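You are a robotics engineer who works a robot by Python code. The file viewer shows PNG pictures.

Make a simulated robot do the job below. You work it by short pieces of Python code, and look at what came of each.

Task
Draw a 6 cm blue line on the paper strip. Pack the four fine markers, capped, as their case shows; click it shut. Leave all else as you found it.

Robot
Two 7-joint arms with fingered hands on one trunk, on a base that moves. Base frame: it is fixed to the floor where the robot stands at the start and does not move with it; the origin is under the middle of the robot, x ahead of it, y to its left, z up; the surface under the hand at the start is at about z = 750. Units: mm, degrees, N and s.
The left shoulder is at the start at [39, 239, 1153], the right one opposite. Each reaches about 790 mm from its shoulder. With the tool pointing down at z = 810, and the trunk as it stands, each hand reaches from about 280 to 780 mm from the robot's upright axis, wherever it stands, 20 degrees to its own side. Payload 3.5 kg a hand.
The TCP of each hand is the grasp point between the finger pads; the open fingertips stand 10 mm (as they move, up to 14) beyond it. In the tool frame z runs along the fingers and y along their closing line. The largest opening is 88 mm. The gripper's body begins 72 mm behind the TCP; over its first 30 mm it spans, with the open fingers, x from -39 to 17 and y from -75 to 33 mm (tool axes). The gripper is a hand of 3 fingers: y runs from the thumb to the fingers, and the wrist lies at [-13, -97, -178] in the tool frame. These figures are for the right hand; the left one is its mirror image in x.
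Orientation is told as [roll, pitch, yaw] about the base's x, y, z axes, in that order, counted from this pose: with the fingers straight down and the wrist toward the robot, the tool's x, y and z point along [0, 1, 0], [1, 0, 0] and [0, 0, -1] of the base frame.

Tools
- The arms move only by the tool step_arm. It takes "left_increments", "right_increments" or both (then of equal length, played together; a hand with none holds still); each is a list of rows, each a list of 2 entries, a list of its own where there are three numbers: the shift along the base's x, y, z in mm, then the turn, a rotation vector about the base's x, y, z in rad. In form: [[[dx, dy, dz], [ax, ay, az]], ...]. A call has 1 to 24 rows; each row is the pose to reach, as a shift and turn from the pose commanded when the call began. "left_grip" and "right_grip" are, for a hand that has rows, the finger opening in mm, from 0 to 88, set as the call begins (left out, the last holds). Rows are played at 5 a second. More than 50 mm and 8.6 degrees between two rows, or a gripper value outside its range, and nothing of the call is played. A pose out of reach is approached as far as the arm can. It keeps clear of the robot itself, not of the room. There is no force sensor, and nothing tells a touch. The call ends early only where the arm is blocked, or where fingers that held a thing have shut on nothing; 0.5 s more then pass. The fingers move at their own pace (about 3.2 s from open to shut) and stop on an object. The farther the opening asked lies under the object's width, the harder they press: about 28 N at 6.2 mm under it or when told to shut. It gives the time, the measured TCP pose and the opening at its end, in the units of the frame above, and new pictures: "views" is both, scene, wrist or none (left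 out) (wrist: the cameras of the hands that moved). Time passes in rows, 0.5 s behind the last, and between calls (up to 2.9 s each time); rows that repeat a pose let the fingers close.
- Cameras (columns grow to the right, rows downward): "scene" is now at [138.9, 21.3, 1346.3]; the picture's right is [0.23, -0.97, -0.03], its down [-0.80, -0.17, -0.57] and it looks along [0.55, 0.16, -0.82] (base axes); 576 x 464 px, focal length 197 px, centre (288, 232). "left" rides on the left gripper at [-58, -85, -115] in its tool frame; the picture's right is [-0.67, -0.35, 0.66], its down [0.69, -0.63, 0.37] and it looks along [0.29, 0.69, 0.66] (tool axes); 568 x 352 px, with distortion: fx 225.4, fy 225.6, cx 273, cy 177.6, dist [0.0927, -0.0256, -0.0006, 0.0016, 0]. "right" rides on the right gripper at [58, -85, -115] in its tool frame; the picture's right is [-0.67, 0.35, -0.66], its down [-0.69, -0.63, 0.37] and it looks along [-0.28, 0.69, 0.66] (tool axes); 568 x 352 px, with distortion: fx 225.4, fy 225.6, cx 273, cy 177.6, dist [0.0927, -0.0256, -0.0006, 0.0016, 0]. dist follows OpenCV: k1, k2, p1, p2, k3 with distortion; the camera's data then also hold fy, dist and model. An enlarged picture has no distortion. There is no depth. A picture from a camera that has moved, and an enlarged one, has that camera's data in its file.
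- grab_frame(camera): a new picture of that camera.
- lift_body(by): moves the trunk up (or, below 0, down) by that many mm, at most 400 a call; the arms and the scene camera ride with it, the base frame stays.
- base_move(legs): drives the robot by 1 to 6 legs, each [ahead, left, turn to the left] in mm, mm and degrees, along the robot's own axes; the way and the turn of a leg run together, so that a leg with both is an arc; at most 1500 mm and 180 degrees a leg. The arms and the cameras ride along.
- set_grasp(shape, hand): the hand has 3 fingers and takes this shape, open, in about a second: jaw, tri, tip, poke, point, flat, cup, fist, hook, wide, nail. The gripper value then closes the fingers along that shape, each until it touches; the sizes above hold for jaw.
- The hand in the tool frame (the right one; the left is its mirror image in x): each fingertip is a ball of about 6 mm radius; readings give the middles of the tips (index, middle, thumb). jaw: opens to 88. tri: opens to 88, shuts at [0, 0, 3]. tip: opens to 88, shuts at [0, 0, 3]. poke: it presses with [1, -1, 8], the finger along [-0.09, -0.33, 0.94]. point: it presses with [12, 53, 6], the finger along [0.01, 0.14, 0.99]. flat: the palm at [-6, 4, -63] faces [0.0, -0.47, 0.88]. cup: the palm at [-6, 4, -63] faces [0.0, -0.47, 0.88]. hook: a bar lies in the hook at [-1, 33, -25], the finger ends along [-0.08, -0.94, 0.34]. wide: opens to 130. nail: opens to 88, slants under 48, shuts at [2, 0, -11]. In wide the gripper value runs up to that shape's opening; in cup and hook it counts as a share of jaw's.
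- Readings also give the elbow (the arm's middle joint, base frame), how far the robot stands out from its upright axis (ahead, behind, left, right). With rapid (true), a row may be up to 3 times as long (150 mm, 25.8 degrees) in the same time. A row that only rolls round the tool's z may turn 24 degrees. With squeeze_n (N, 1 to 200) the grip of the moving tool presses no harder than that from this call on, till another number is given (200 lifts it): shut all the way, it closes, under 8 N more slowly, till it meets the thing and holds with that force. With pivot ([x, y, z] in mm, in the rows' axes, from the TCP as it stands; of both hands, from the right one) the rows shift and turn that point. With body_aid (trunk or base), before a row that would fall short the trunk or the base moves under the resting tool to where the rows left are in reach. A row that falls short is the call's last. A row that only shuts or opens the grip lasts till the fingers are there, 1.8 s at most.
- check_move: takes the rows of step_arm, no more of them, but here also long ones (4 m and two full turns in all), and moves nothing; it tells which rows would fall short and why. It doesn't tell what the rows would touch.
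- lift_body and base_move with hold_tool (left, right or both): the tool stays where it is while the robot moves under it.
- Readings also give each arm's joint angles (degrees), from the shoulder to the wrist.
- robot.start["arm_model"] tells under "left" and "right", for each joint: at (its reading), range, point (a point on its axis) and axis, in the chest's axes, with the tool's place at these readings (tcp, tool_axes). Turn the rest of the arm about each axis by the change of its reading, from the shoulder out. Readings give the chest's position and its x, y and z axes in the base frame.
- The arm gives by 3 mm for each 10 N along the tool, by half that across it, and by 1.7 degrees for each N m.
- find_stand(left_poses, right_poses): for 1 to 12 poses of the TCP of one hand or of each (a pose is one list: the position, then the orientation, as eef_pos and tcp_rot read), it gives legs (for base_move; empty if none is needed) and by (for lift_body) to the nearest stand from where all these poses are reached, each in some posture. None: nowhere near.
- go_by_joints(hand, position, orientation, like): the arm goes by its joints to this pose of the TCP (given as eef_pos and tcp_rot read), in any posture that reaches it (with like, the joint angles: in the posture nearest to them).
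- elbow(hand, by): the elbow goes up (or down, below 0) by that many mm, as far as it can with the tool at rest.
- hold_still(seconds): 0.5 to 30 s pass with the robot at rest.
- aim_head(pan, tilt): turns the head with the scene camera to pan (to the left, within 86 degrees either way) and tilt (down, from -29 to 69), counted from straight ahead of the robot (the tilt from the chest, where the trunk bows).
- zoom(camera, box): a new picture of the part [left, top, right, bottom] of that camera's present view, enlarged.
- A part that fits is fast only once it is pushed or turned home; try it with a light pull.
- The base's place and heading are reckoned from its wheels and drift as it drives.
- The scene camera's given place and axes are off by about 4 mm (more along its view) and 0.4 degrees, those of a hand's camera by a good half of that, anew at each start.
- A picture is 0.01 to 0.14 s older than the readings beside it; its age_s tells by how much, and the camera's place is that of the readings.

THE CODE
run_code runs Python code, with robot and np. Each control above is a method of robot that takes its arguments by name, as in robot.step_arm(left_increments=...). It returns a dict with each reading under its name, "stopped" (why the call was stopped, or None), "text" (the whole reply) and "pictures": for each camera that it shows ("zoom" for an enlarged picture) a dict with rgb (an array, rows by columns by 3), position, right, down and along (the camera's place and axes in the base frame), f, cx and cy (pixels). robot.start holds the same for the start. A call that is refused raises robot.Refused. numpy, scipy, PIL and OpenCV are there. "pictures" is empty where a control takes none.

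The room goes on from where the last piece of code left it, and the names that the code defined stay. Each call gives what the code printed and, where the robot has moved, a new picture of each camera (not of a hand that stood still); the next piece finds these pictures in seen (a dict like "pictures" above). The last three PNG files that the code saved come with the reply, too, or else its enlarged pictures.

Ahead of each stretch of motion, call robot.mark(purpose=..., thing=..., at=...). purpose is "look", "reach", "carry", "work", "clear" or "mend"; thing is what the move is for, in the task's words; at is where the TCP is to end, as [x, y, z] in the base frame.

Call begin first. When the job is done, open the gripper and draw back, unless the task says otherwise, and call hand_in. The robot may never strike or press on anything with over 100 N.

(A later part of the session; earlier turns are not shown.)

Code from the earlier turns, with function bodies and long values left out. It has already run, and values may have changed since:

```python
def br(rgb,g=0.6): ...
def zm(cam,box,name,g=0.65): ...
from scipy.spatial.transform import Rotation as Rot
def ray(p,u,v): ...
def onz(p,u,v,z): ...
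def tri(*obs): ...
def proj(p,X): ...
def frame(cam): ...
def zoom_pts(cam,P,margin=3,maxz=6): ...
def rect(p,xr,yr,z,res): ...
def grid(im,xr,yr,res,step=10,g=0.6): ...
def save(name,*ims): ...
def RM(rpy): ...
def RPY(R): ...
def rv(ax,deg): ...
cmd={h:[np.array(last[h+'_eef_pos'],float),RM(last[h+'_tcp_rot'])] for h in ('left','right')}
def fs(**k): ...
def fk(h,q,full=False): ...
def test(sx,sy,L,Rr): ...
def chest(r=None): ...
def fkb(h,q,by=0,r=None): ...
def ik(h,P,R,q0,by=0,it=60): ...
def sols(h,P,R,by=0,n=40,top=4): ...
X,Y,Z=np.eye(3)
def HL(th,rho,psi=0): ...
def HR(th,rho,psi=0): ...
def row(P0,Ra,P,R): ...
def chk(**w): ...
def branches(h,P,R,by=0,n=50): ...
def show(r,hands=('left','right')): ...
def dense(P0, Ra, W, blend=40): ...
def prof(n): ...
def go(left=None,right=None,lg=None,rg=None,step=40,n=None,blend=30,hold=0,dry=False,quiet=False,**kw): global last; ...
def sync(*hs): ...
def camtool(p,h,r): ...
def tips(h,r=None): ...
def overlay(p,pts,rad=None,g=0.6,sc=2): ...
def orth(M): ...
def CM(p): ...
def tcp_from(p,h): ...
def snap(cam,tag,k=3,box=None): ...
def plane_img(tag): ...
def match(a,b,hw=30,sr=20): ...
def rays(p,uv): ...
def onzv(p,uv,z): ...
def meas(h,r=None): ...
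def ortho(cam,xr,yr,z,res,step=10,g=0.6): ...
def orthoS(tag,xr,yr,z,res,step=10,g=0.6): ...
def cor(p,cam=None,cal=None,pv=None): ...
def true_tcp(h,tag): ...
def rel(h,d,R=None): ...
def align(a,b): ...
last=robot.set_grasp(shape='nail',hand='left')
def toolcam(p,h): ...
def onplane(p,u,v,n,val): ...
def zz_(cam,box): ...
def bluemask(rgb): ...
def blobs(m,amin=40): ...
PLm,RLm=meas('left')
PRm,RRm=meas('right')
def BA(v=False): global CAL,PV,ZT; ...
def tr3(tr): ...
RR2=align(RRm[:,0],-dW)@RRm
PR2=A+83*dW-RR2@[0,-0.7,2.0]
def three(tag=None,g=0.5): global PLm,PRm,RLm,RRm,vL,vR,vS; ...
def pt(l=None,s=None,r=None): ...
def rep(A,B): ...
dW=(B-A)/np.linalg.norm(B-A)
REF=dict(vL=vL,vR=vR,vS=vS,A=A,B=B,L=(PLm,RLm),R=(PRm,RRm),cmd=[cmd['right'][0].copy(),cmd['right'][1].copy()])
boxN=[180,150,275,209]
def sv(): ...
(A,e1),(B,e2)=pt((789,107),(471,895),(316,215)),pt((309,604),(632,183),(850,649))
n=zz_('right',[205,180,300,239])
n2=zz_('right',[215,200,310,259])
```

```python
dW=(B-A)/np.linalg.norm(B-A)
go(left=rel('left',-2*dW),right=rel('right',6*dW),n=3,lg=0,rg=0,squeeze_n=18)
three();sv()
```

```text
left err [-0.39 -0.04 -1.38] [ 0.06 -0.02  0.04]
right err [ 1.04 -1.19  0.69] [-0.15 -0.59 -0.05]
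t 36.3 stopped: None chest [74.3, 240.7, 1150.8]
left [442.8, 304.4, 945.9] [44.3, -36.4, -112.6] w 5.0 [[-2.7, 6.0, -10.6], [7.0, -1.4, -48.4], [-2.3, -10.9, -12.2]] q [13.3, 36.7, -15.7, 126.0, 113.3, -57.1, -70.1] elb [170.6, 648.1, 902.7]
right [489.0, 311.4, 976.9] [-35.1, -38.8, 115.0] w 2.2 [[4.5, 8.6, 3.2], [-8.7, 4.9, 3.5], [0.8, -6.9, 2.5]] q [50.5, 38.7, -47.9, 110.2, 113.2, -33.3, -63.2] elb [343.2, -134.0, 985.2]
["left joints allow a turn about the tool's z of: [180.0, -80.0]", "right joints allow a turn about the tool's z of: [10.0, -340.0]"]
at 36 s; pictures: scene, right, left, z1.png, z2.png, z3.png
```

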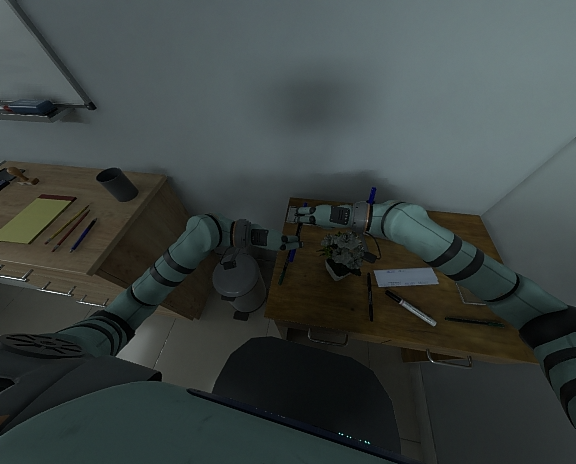

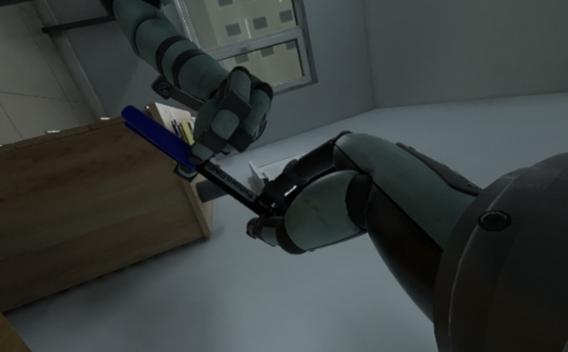

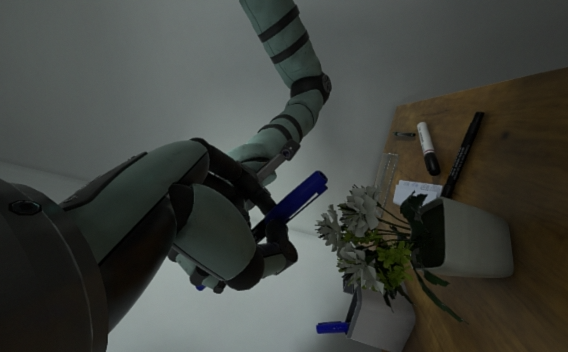

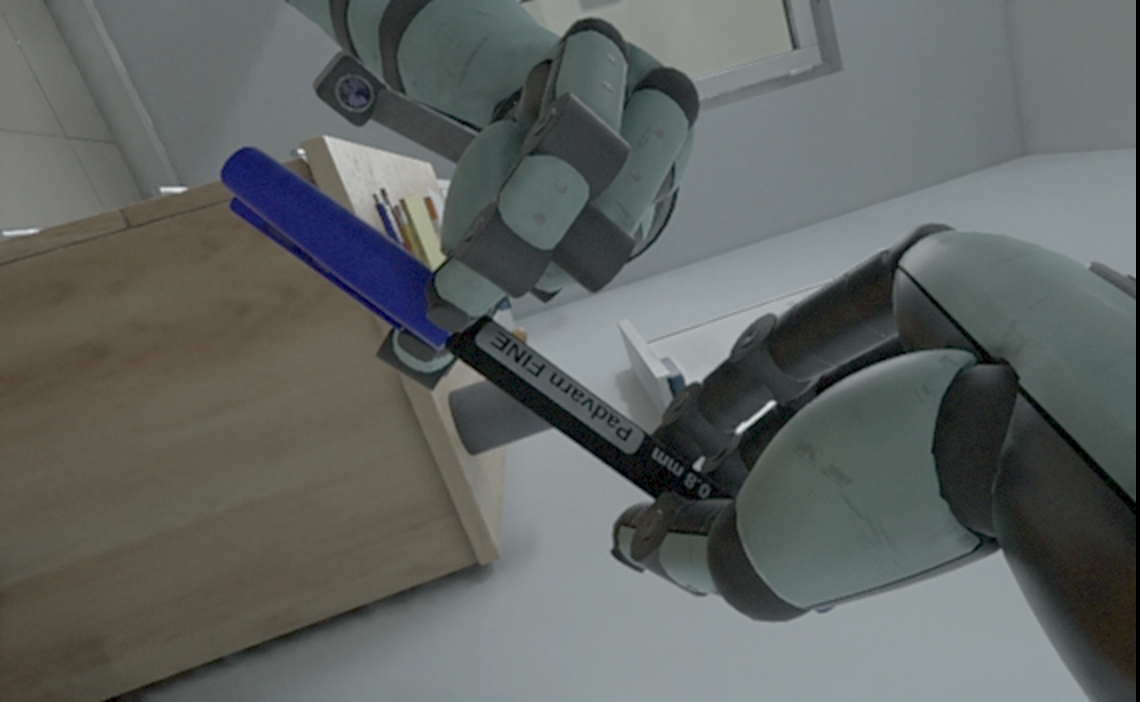

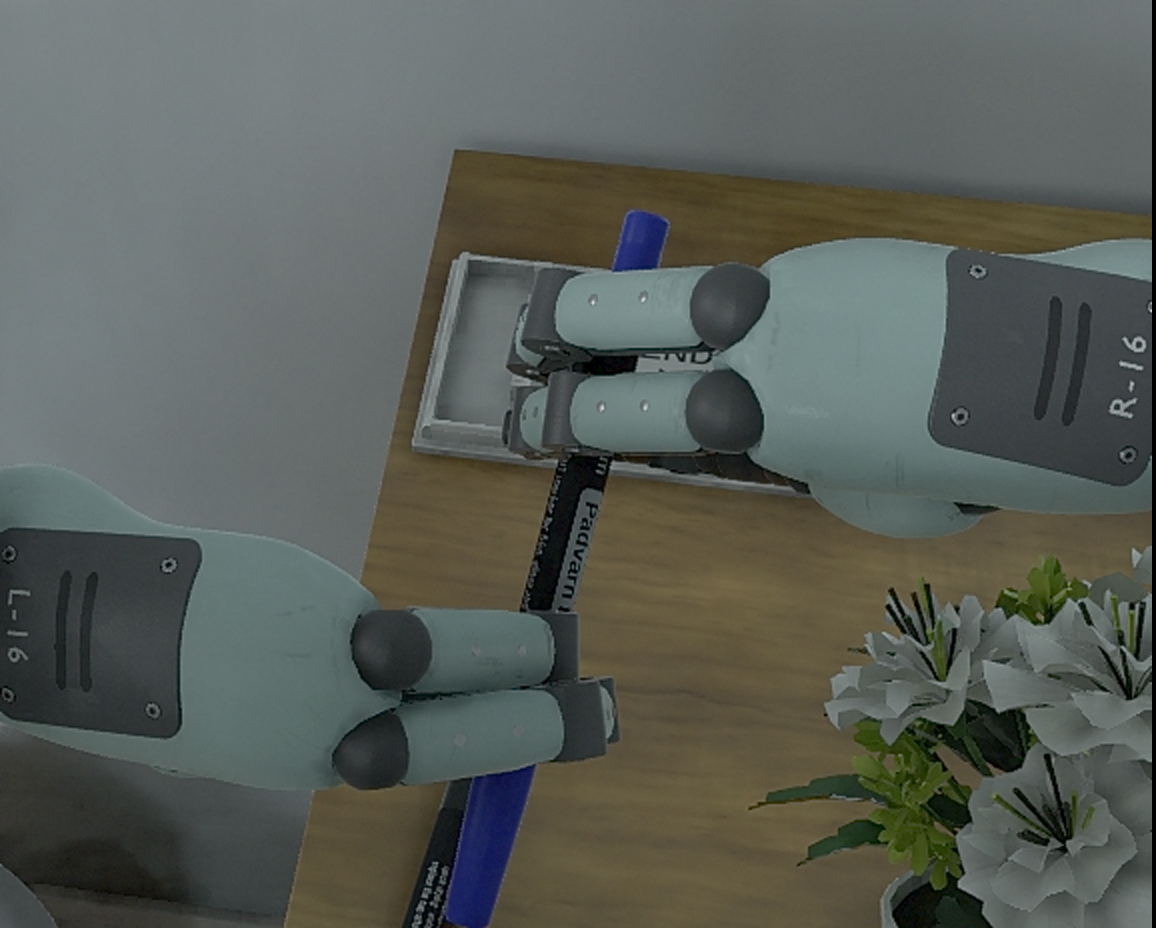

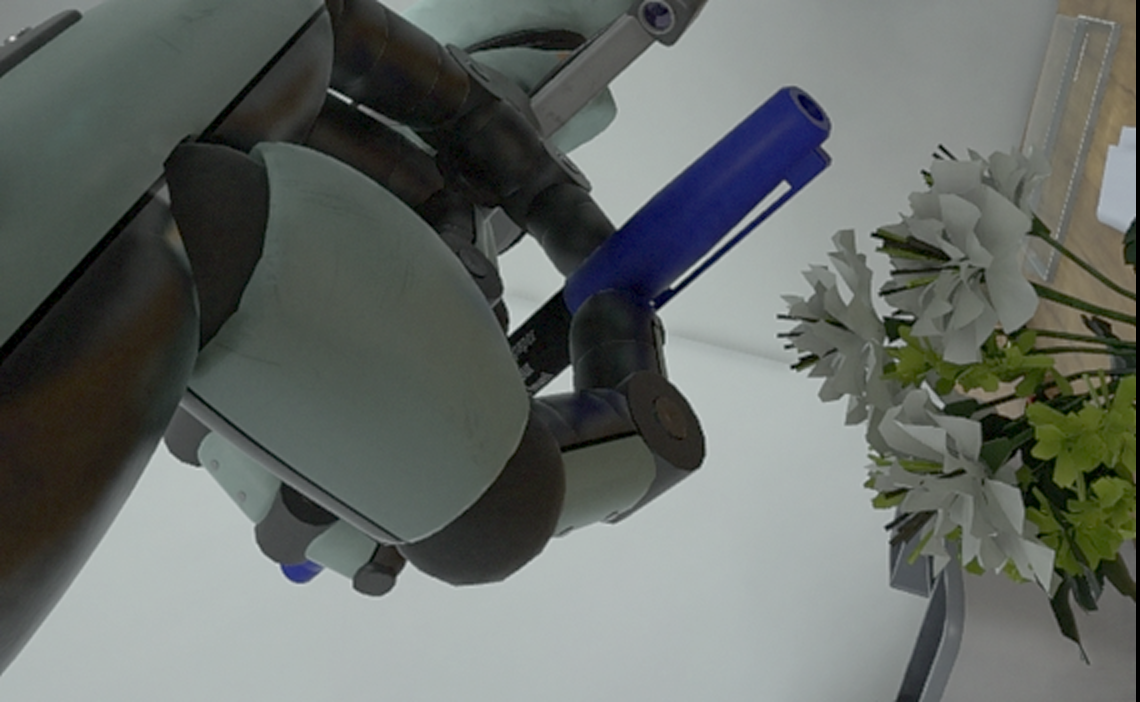

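```python
robot.mark(purpose='mend',thing='blue fine marker (barrel)',at=[float(v) for v in PR2+13*RR2[:,2]])
go(right=rel('right',[0,0,0]),n=1,rg=30,quiet=True)
go(right=rel('right',RRm@[6,0,-36]),step=14,quiet=True)
last=robot.set_grasp(shape='nail',hand='right');show(last)
three();sv()
```

```text
t 39.6 stopped: None chest [74.3, 240.6, 1150.6]
left [442.8, 304.4, 945.6] [44.2, -36.6, -112.4] w 4.3 [[-2.7, 6.0, -10.6], [7.9, -2.3, -49.9], [-4.8, -12.5, -11.3]] q [13.2, 36.6, -15.7, 125.9, 113.3, -57.0, -70.1] elb [172.8, 649.8, 905.4]
right [472.9, 286.7, 998.8] [-35.1, -38.9, 115.0] w 75.5 [[0.6, 48.9, 1.3], [-8.2, -3.8, -36.3], [-0.2, -49.4, 0.7]] q [50.8, 45.3, -47.2, 116.8, 114.3, -31.5, -60.3] elb [335.6, -159.5, 1006.1]
at 40 s; pictures: scene, right, z1.png, z2.png, z3.png
```

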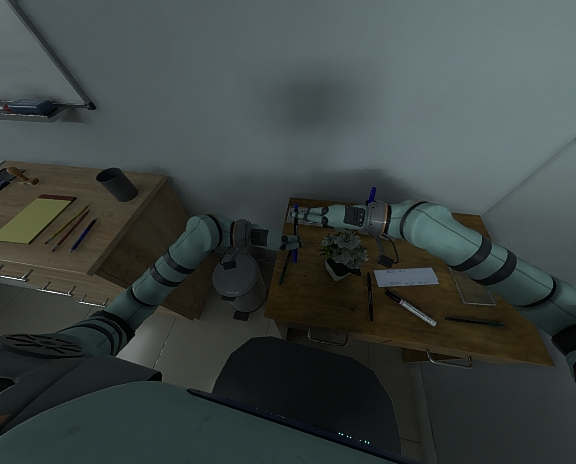

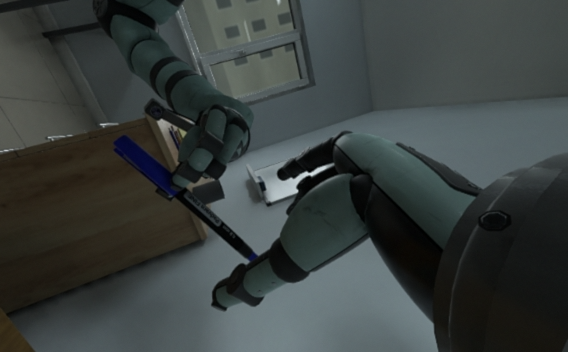

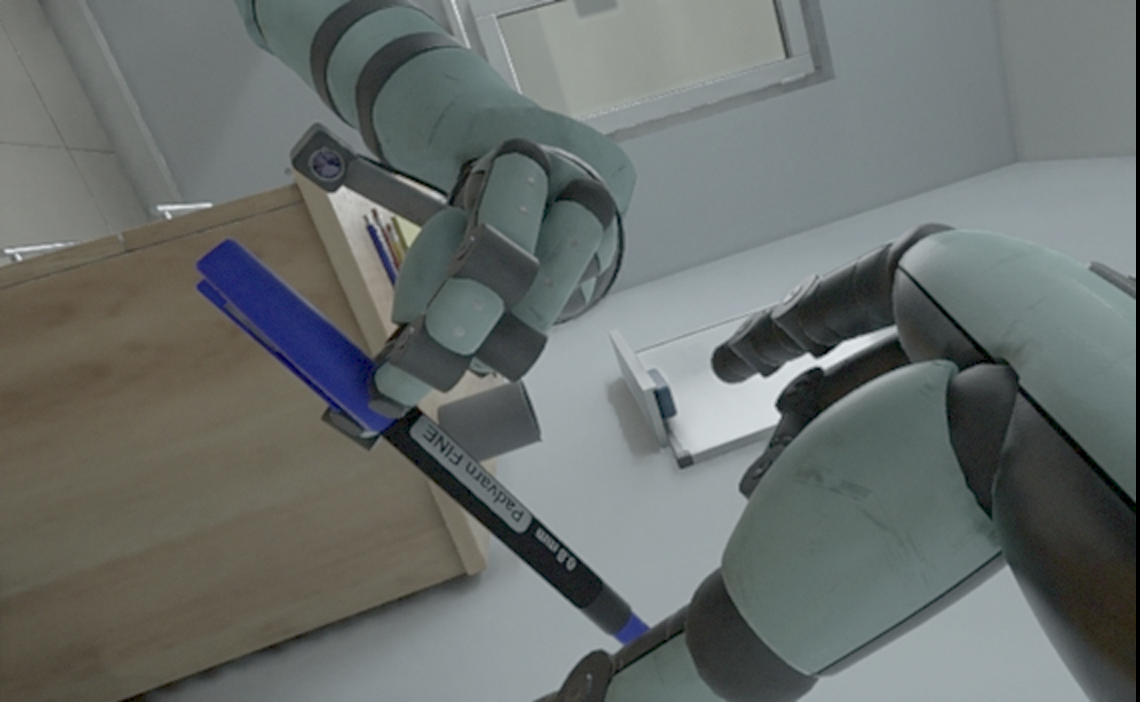

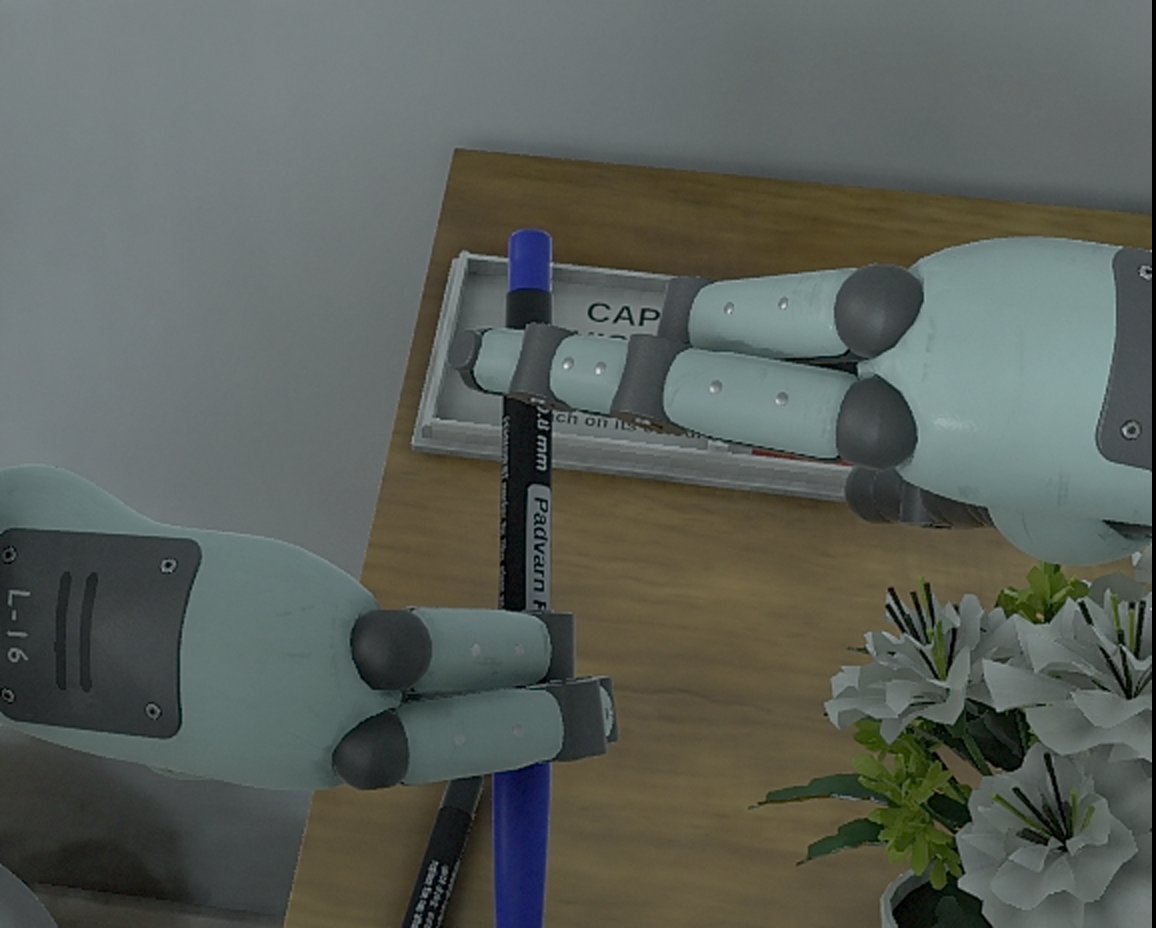

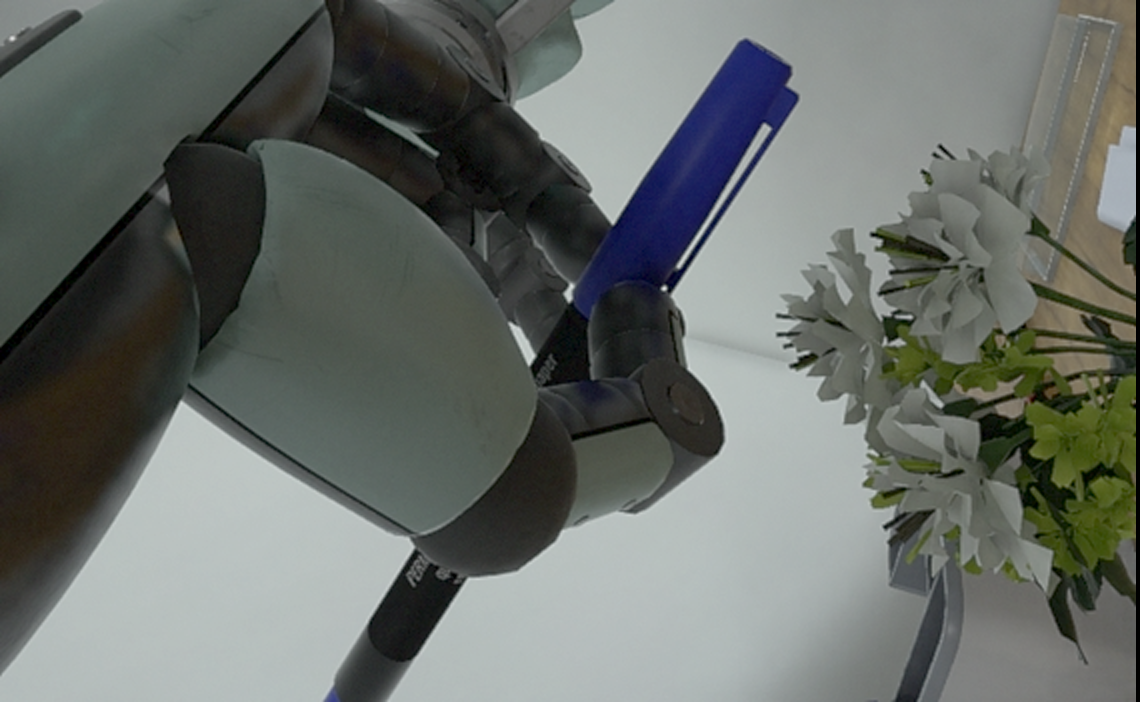

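```python
boxL=[110,140,452,352];boxS=[245,182,355,271];boxR=[70,70,400,275]
def three():
    global PLm,RLm,PRm,RRm,vL,vR,vS
    PLm,RLm=meas('left');PRm,RRm=meas('right')
    vL=zz_('left',boxL);vR=zz_('right',boxR);vS=zz_('scene',boxS)
three();sv()
```

```text
at 42 s; pictures: z1.png, z2.png, z3.png
```

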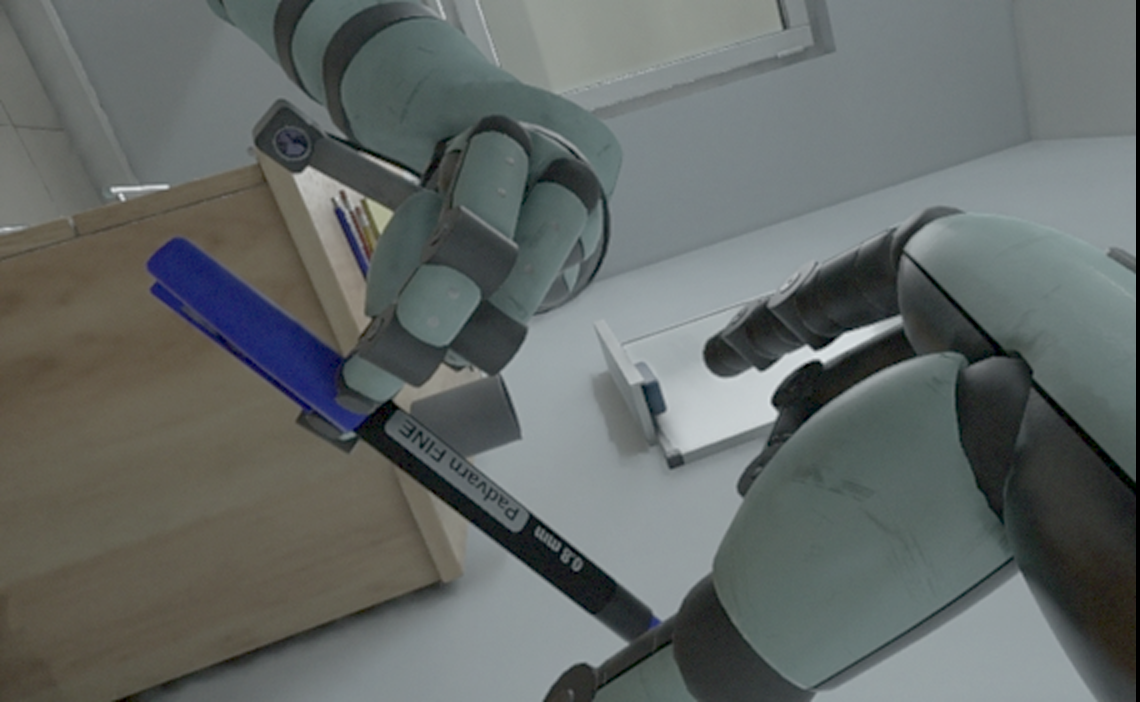

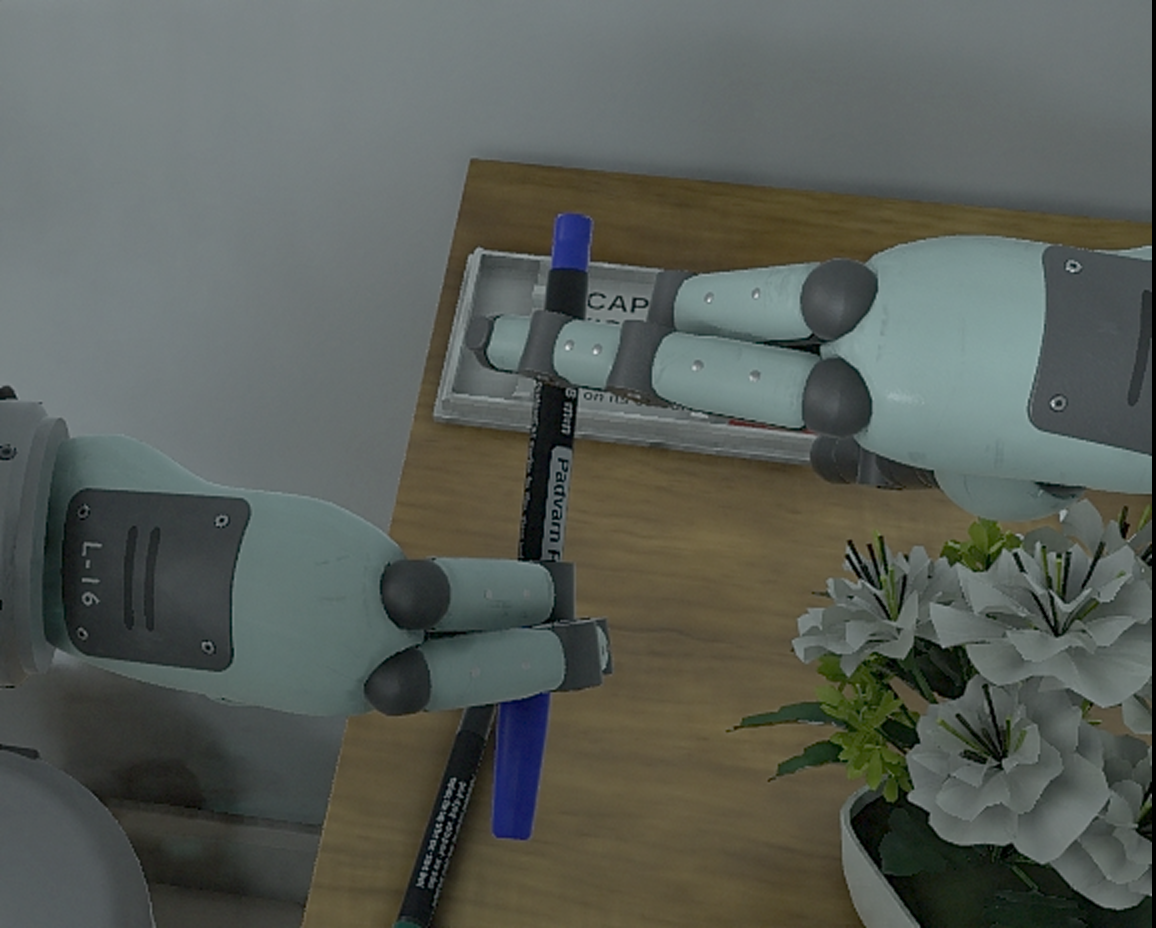

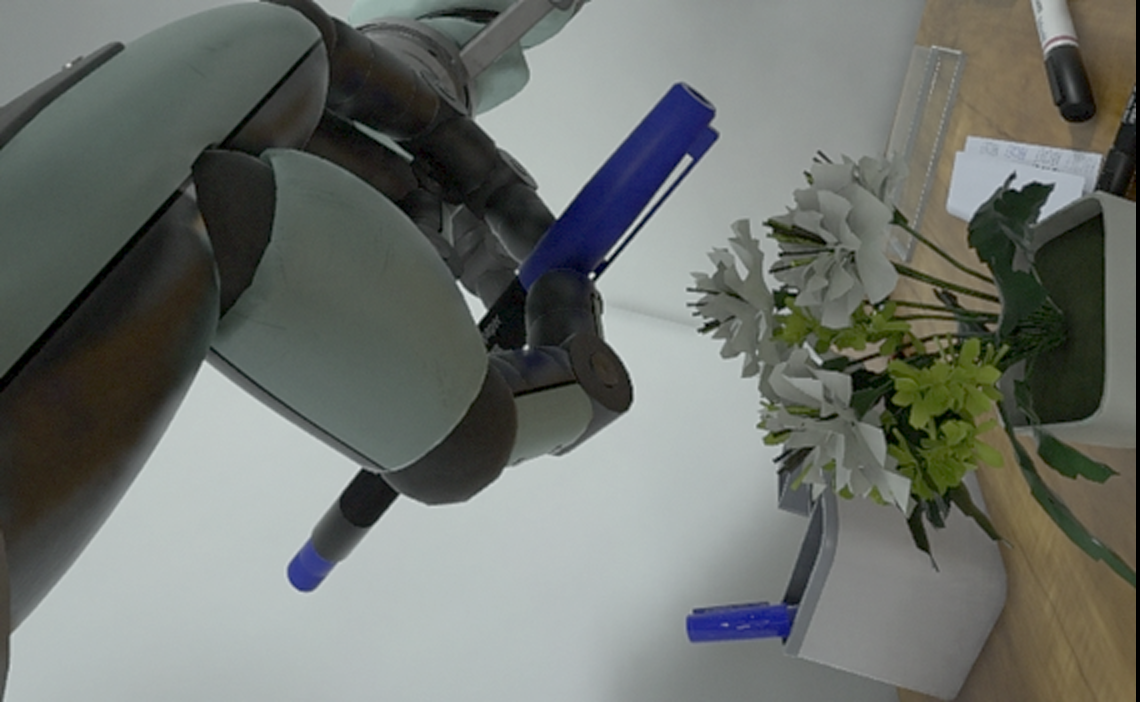

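```python
print(blobs(bluemask(vL['rgb'])))
(A,e1),(B,e2)=pt((698,97),(511,838),(164,253)),pt((304,574),(574,215));print(A,e1,B,e2);rep(A,B)
old=vL;three();print(blobs(bluemask(vL['rgb'])));save('z1.png',br(old['rgb']),br(vL['rgb']))
```

```text
[(3055, array([313.17,  90.28])), (309, array([153.52, 283.82])), (845, array([370.07, 311.04]))]
[399.59 308.86 928.06] [0.2, 0.0, 0.2] [523.47 321.54 992.81] [0.0, 0.0]
len 140.3461833849524 in left [-44.47   0.2  -13.16] [94.89 -8.74  0.89]
in right [95.96 -4.68 37.91] [-44.02   4.03  42.97] at x=0 [ 0.    1.29 41.38]
[(3021, array([313.85,  90.43])), (285, array([154.52, 279.08])), (849, array([370.08, 311.04]))]
at 44 s; pictures: z1.png
```

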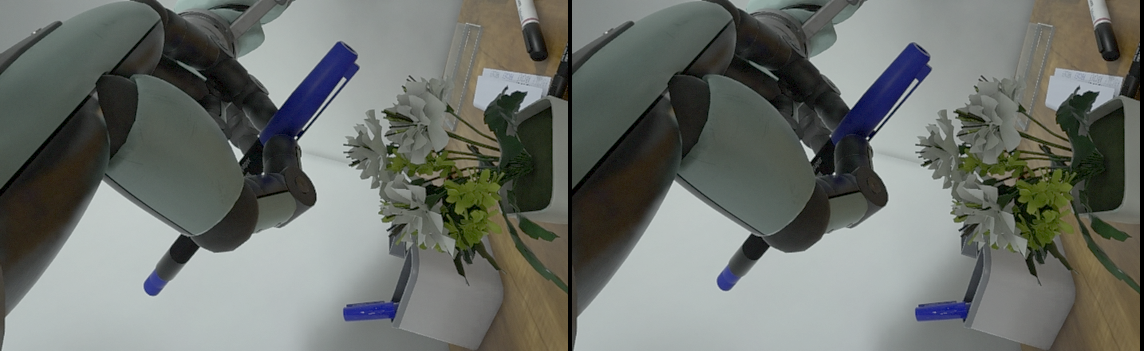

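```python
sync()
go(left=rel('left',[0,0,0]),right=rel('right',RRm@[9,2,36]),step=8,lg=0,rg=30,squeeze_n=12)
three();sv();print(blobs(bluemask(vL['rgb'])))
```

```text
left err [-0.    0.1   0.01] [-0.   -0.01  0.  ]
right err [-1.71 -1.77  0.57] [ 0.09 -0.06  0.01]
t 48.0 stopped: None chest [74.3, 240.8, 1150.6]
left [442.8, 304.5, 945.6] [44.2, -36.6, -112.4] w 4.3 [[-4.8, 6.3, -9.9], [7.9, -2.3, -49.9], [-1.1, -10.7, -12.3]] q [13.2, 36.6, -15.7, 126.0, 113.3, -57.0, -70.1] elb [172.8, 649.8, 905.4]
right [474.1, 313.7, 972.5] [-35.1, -38.9, 115.0] w 30.9 [[0.4, 20.5, -10.9], [-8.4, -2.8, -39.2], [1.1, -22.7, -11.1]] q [50.4, 40.0, -50.3, 113.0, 110.1, -29.9, -61.8] elb [343.1, -138.2, 991.1]
["left joints allow a turn about the tool's z of: [180.0, -80.0]", "right joints allow a turn about the tool's z of: [10.0, -340.0]"]
[(2810, array([326.08, 100.31])), (69, array([262.78, 136.78])), (94, array([153.  , 224.19])), (833, array([370.19, 310.99]))]
at 48 s; pictures: scene, right, z1.png, z2.png, z3.png
```

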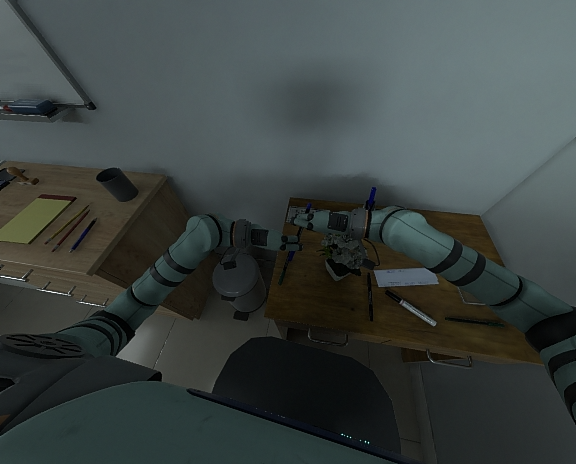

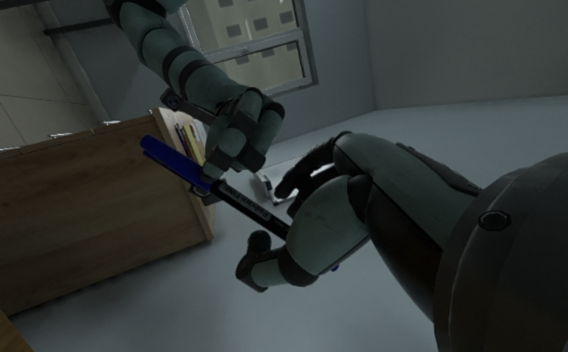

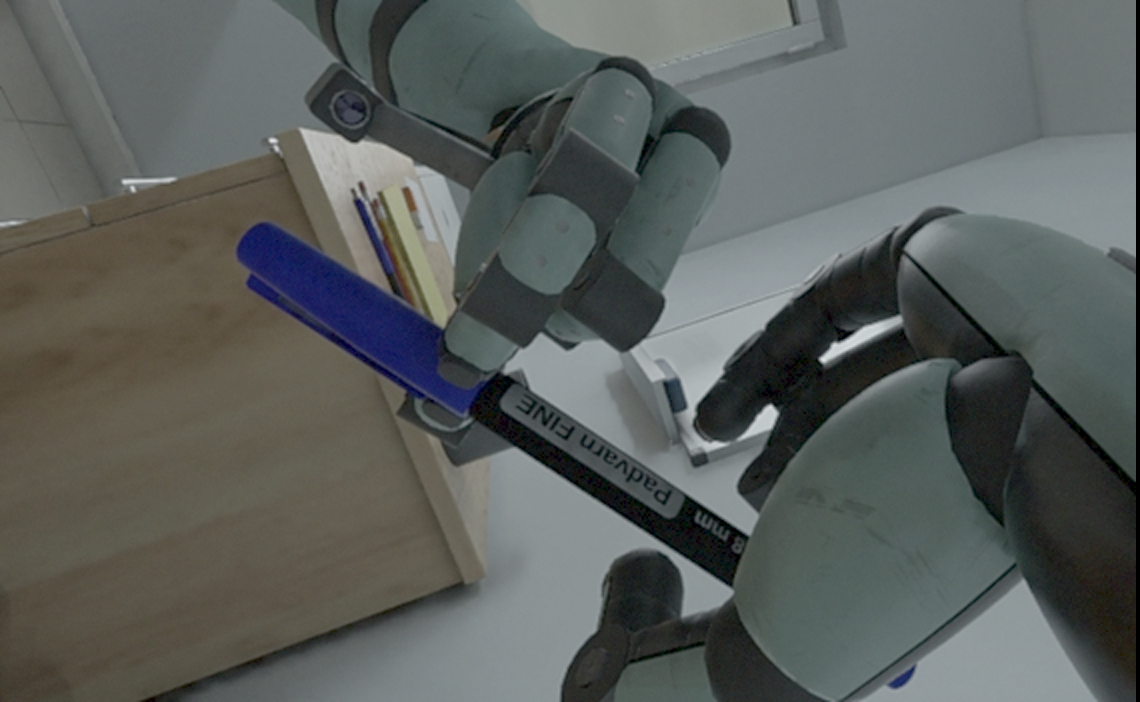

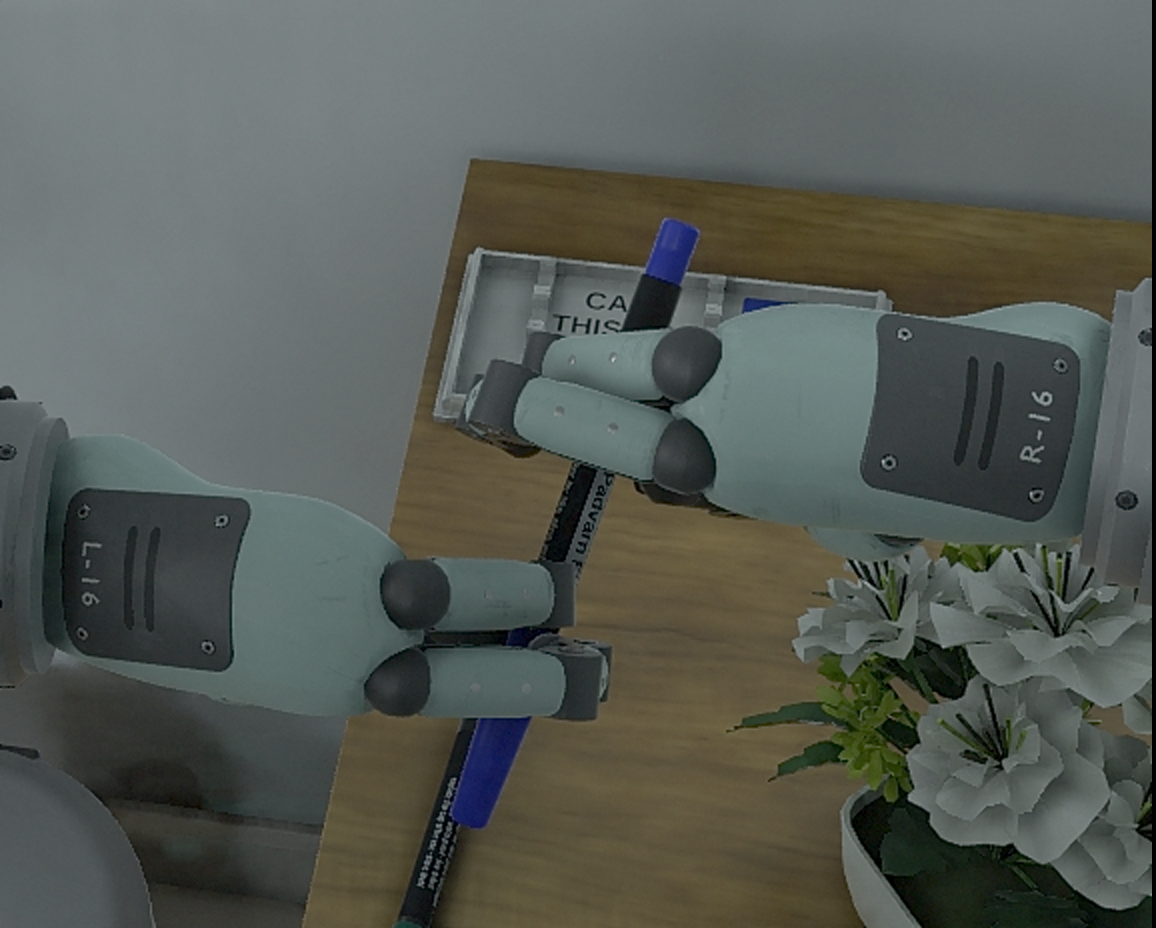

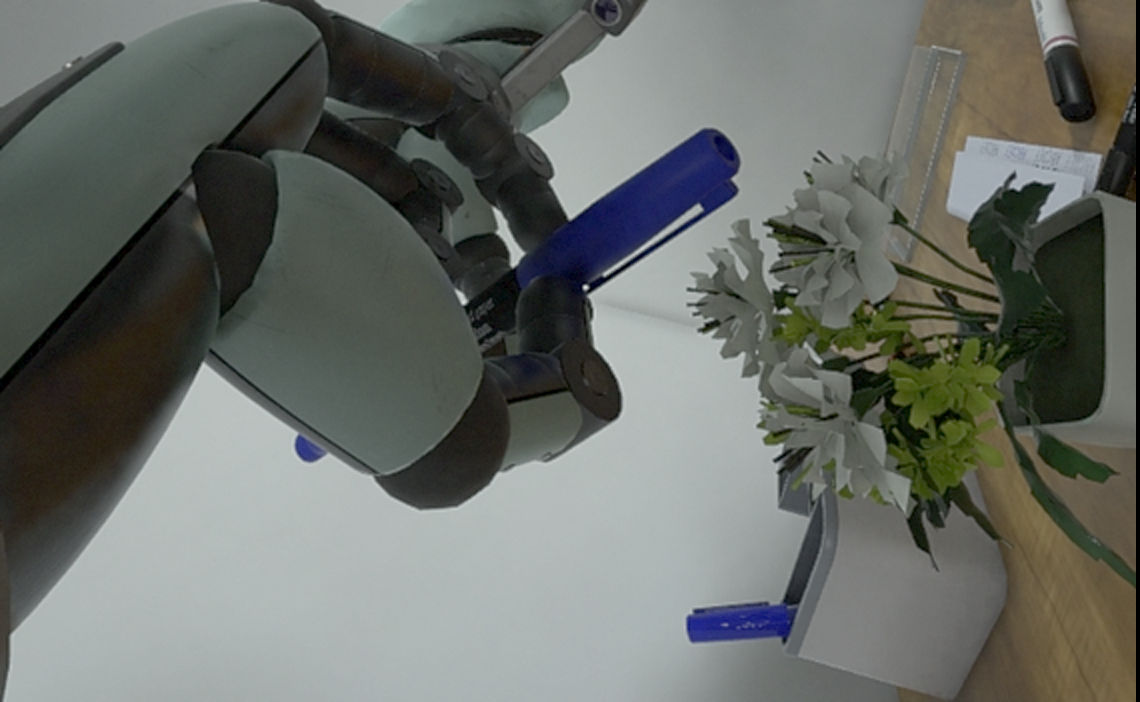

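```python
print(robot.grab_frame(camera='left')['text'])
three();sv();print(blobs(bluemask(vL['rgb'])))
```

```text
taken
[(2872, array([325.28, 100.77])), (91, array([263.45, 136.3 ])), (93, array([153.05, 224.24])), (827, array([370.18, 311.01]))]
at 48 s; pictures: z1.png, z2.png, z3.png
```

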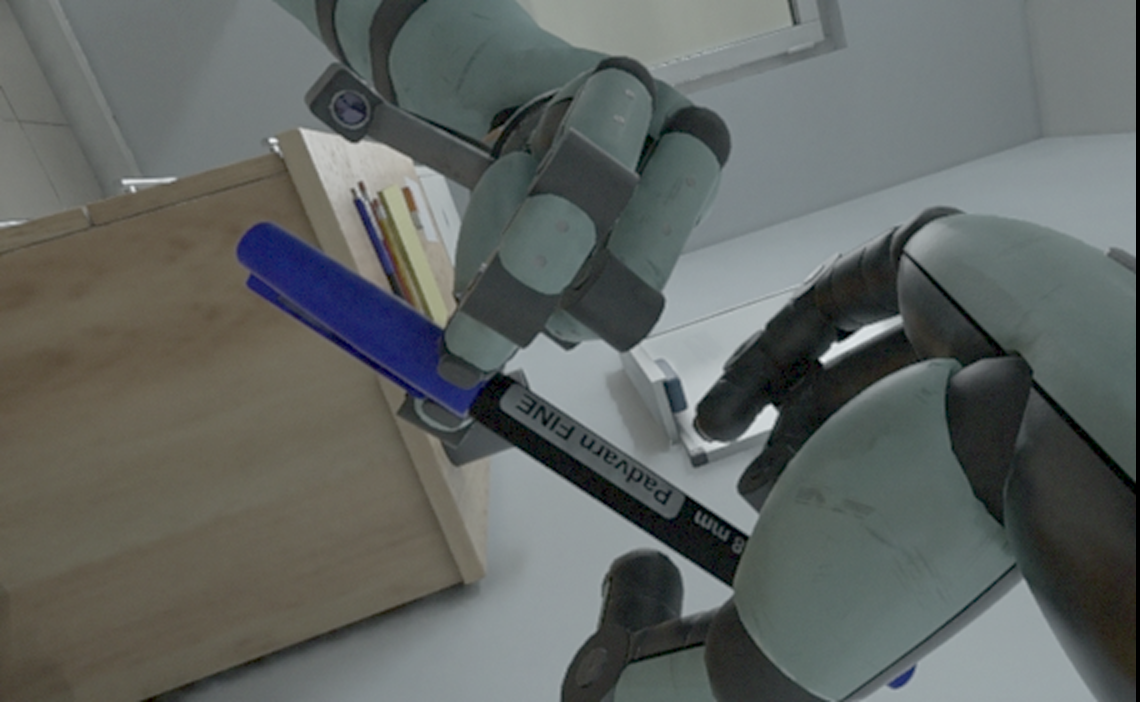

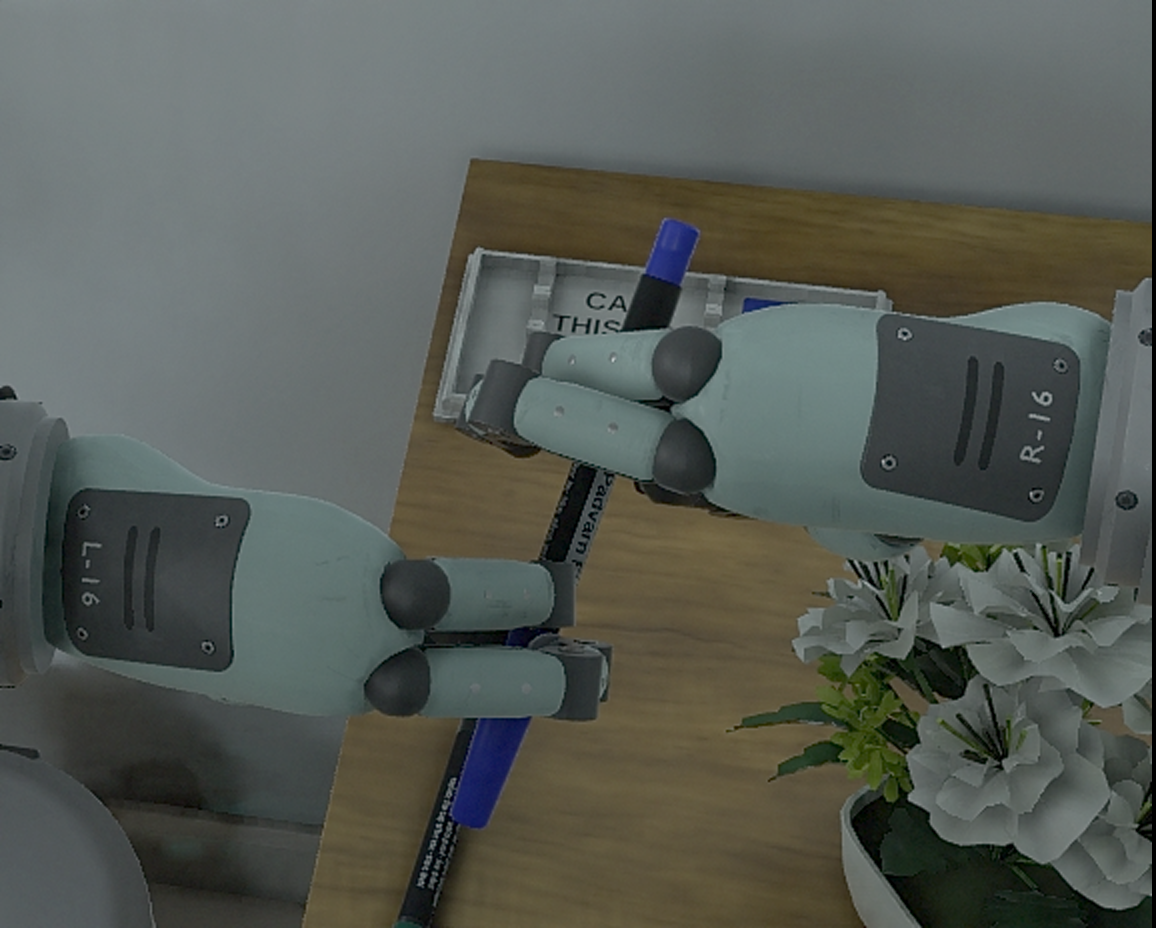

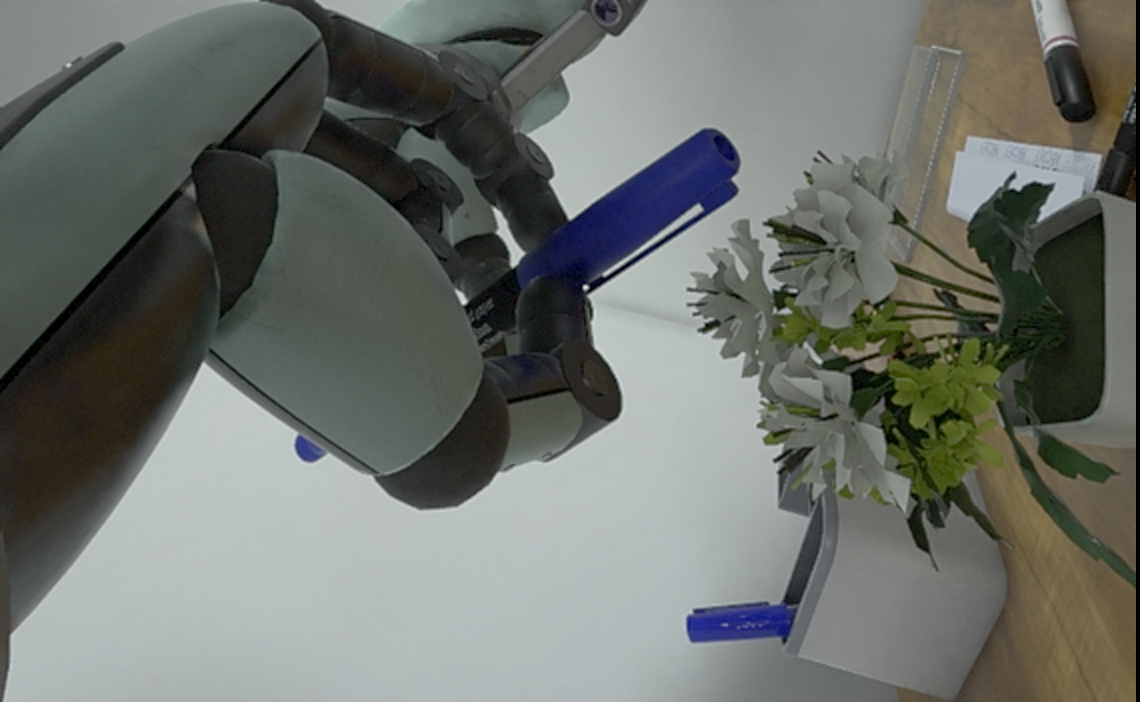

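```python
(A,e1),(B,e2)=pt((722,150),(469,824),(251,241)),pt((309,447),(683,222),(899,671));print(A,e1,B,e2);rep(A,B)
dW=(B-A)/np.linalg.norm(B-A); RR3=align(RRm[:,0],-dW)@RRm
PR3=A+84*dW-RR3@[1.5,-2,-10.8]
print(PR3,RPY(RR3),RRm.T@(PR3-PRm),np.degrees(Rot.from_matrix(RRm.T@RR3).as_rotvec()))
# rough finger skeletons (left tool frame; right is mirrored)
sk=np.array([[-2,6,-11],[-2,17,-18],[-3,33,-30],[-5,27,-45],[-8,17,-62],[8,-2,-49],[9,8,-30],[10,24,-30],[12,22,-45],[14,17,-62],[-2,-12,-12],[-2,-32,-19],[-3,-38,-45]],float)
def gap(PLx,RLx,PRx,RRx):
    a=sk@RLx.T+PLx;b=(sk*[-1,1,1])@RRx.T+PRx;return np.linalg.norm(a[:,None]-b[None],axis=2).min()-15
print('gap now',gap(PLm,RLm,PRm,RRm),'then',gap(PLm,RLm,PR3,RR3))
```

```text
[403.86 319.56 922.29] [0.9, 0.3, 0.6] [ 513.89  295.96 1006.57] [0.3, 0.3, 0.0]
len 140.5981626612029 in left [-43.05 -12.42 -14.79] [91.92 21.45  5.34]
in right [84.22 -3.8  16.49] [-51.4   -3.94 -20.62] at x=0 [ 0.   -3.89 -6.55]
[475.82 314.05 969.43] [-50.33 -38.84 114.99] [-1.11 -1.89  4.34] [ -0.   -15.3    0.06]
gap now 18.426686999732226 then 11.050593564769798
at 48 s; pictures: none, as the robot has not moved
```

```python
RR3=RRm@rv(Y,-9); PR3=A+84*dW-RR3@[1.5,-2,-10.8]
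sync('right')
go(right=[(PR3,RR3)],n=3,rg=20)
three();sv();print(blobs(bluemask(vL['rgb'])))
```

```text
right err [-0.25 -0.44  0.68] [-0.01  0.23  0.15]
t 49.1 stopped: None chest [74.2, 240.7, 1150.6]
right [476.3, 315.2, 968.8] [-43.7, -38.9, 115.1] w 20.3 [[2.0, 13.3, -11.2], [-6.5, -3.4, -40.3], [0.6, -16.1, -12.3]] q [46.9, 40.0, -51.7, 116.2, 93.8, -20.7, -59.3] elb [327.3, -140.7, 976.7]
["right joints allow a turn about the tool's z of: [60.0, -330.0]"]
[(3024, array([320.12,  94.66])), (208, array([155.06, 247.88])), (827, array([370.13, 311.01]))]
at 49 s; pictures: scene, right, z1.png, z2.png, z3.png
```

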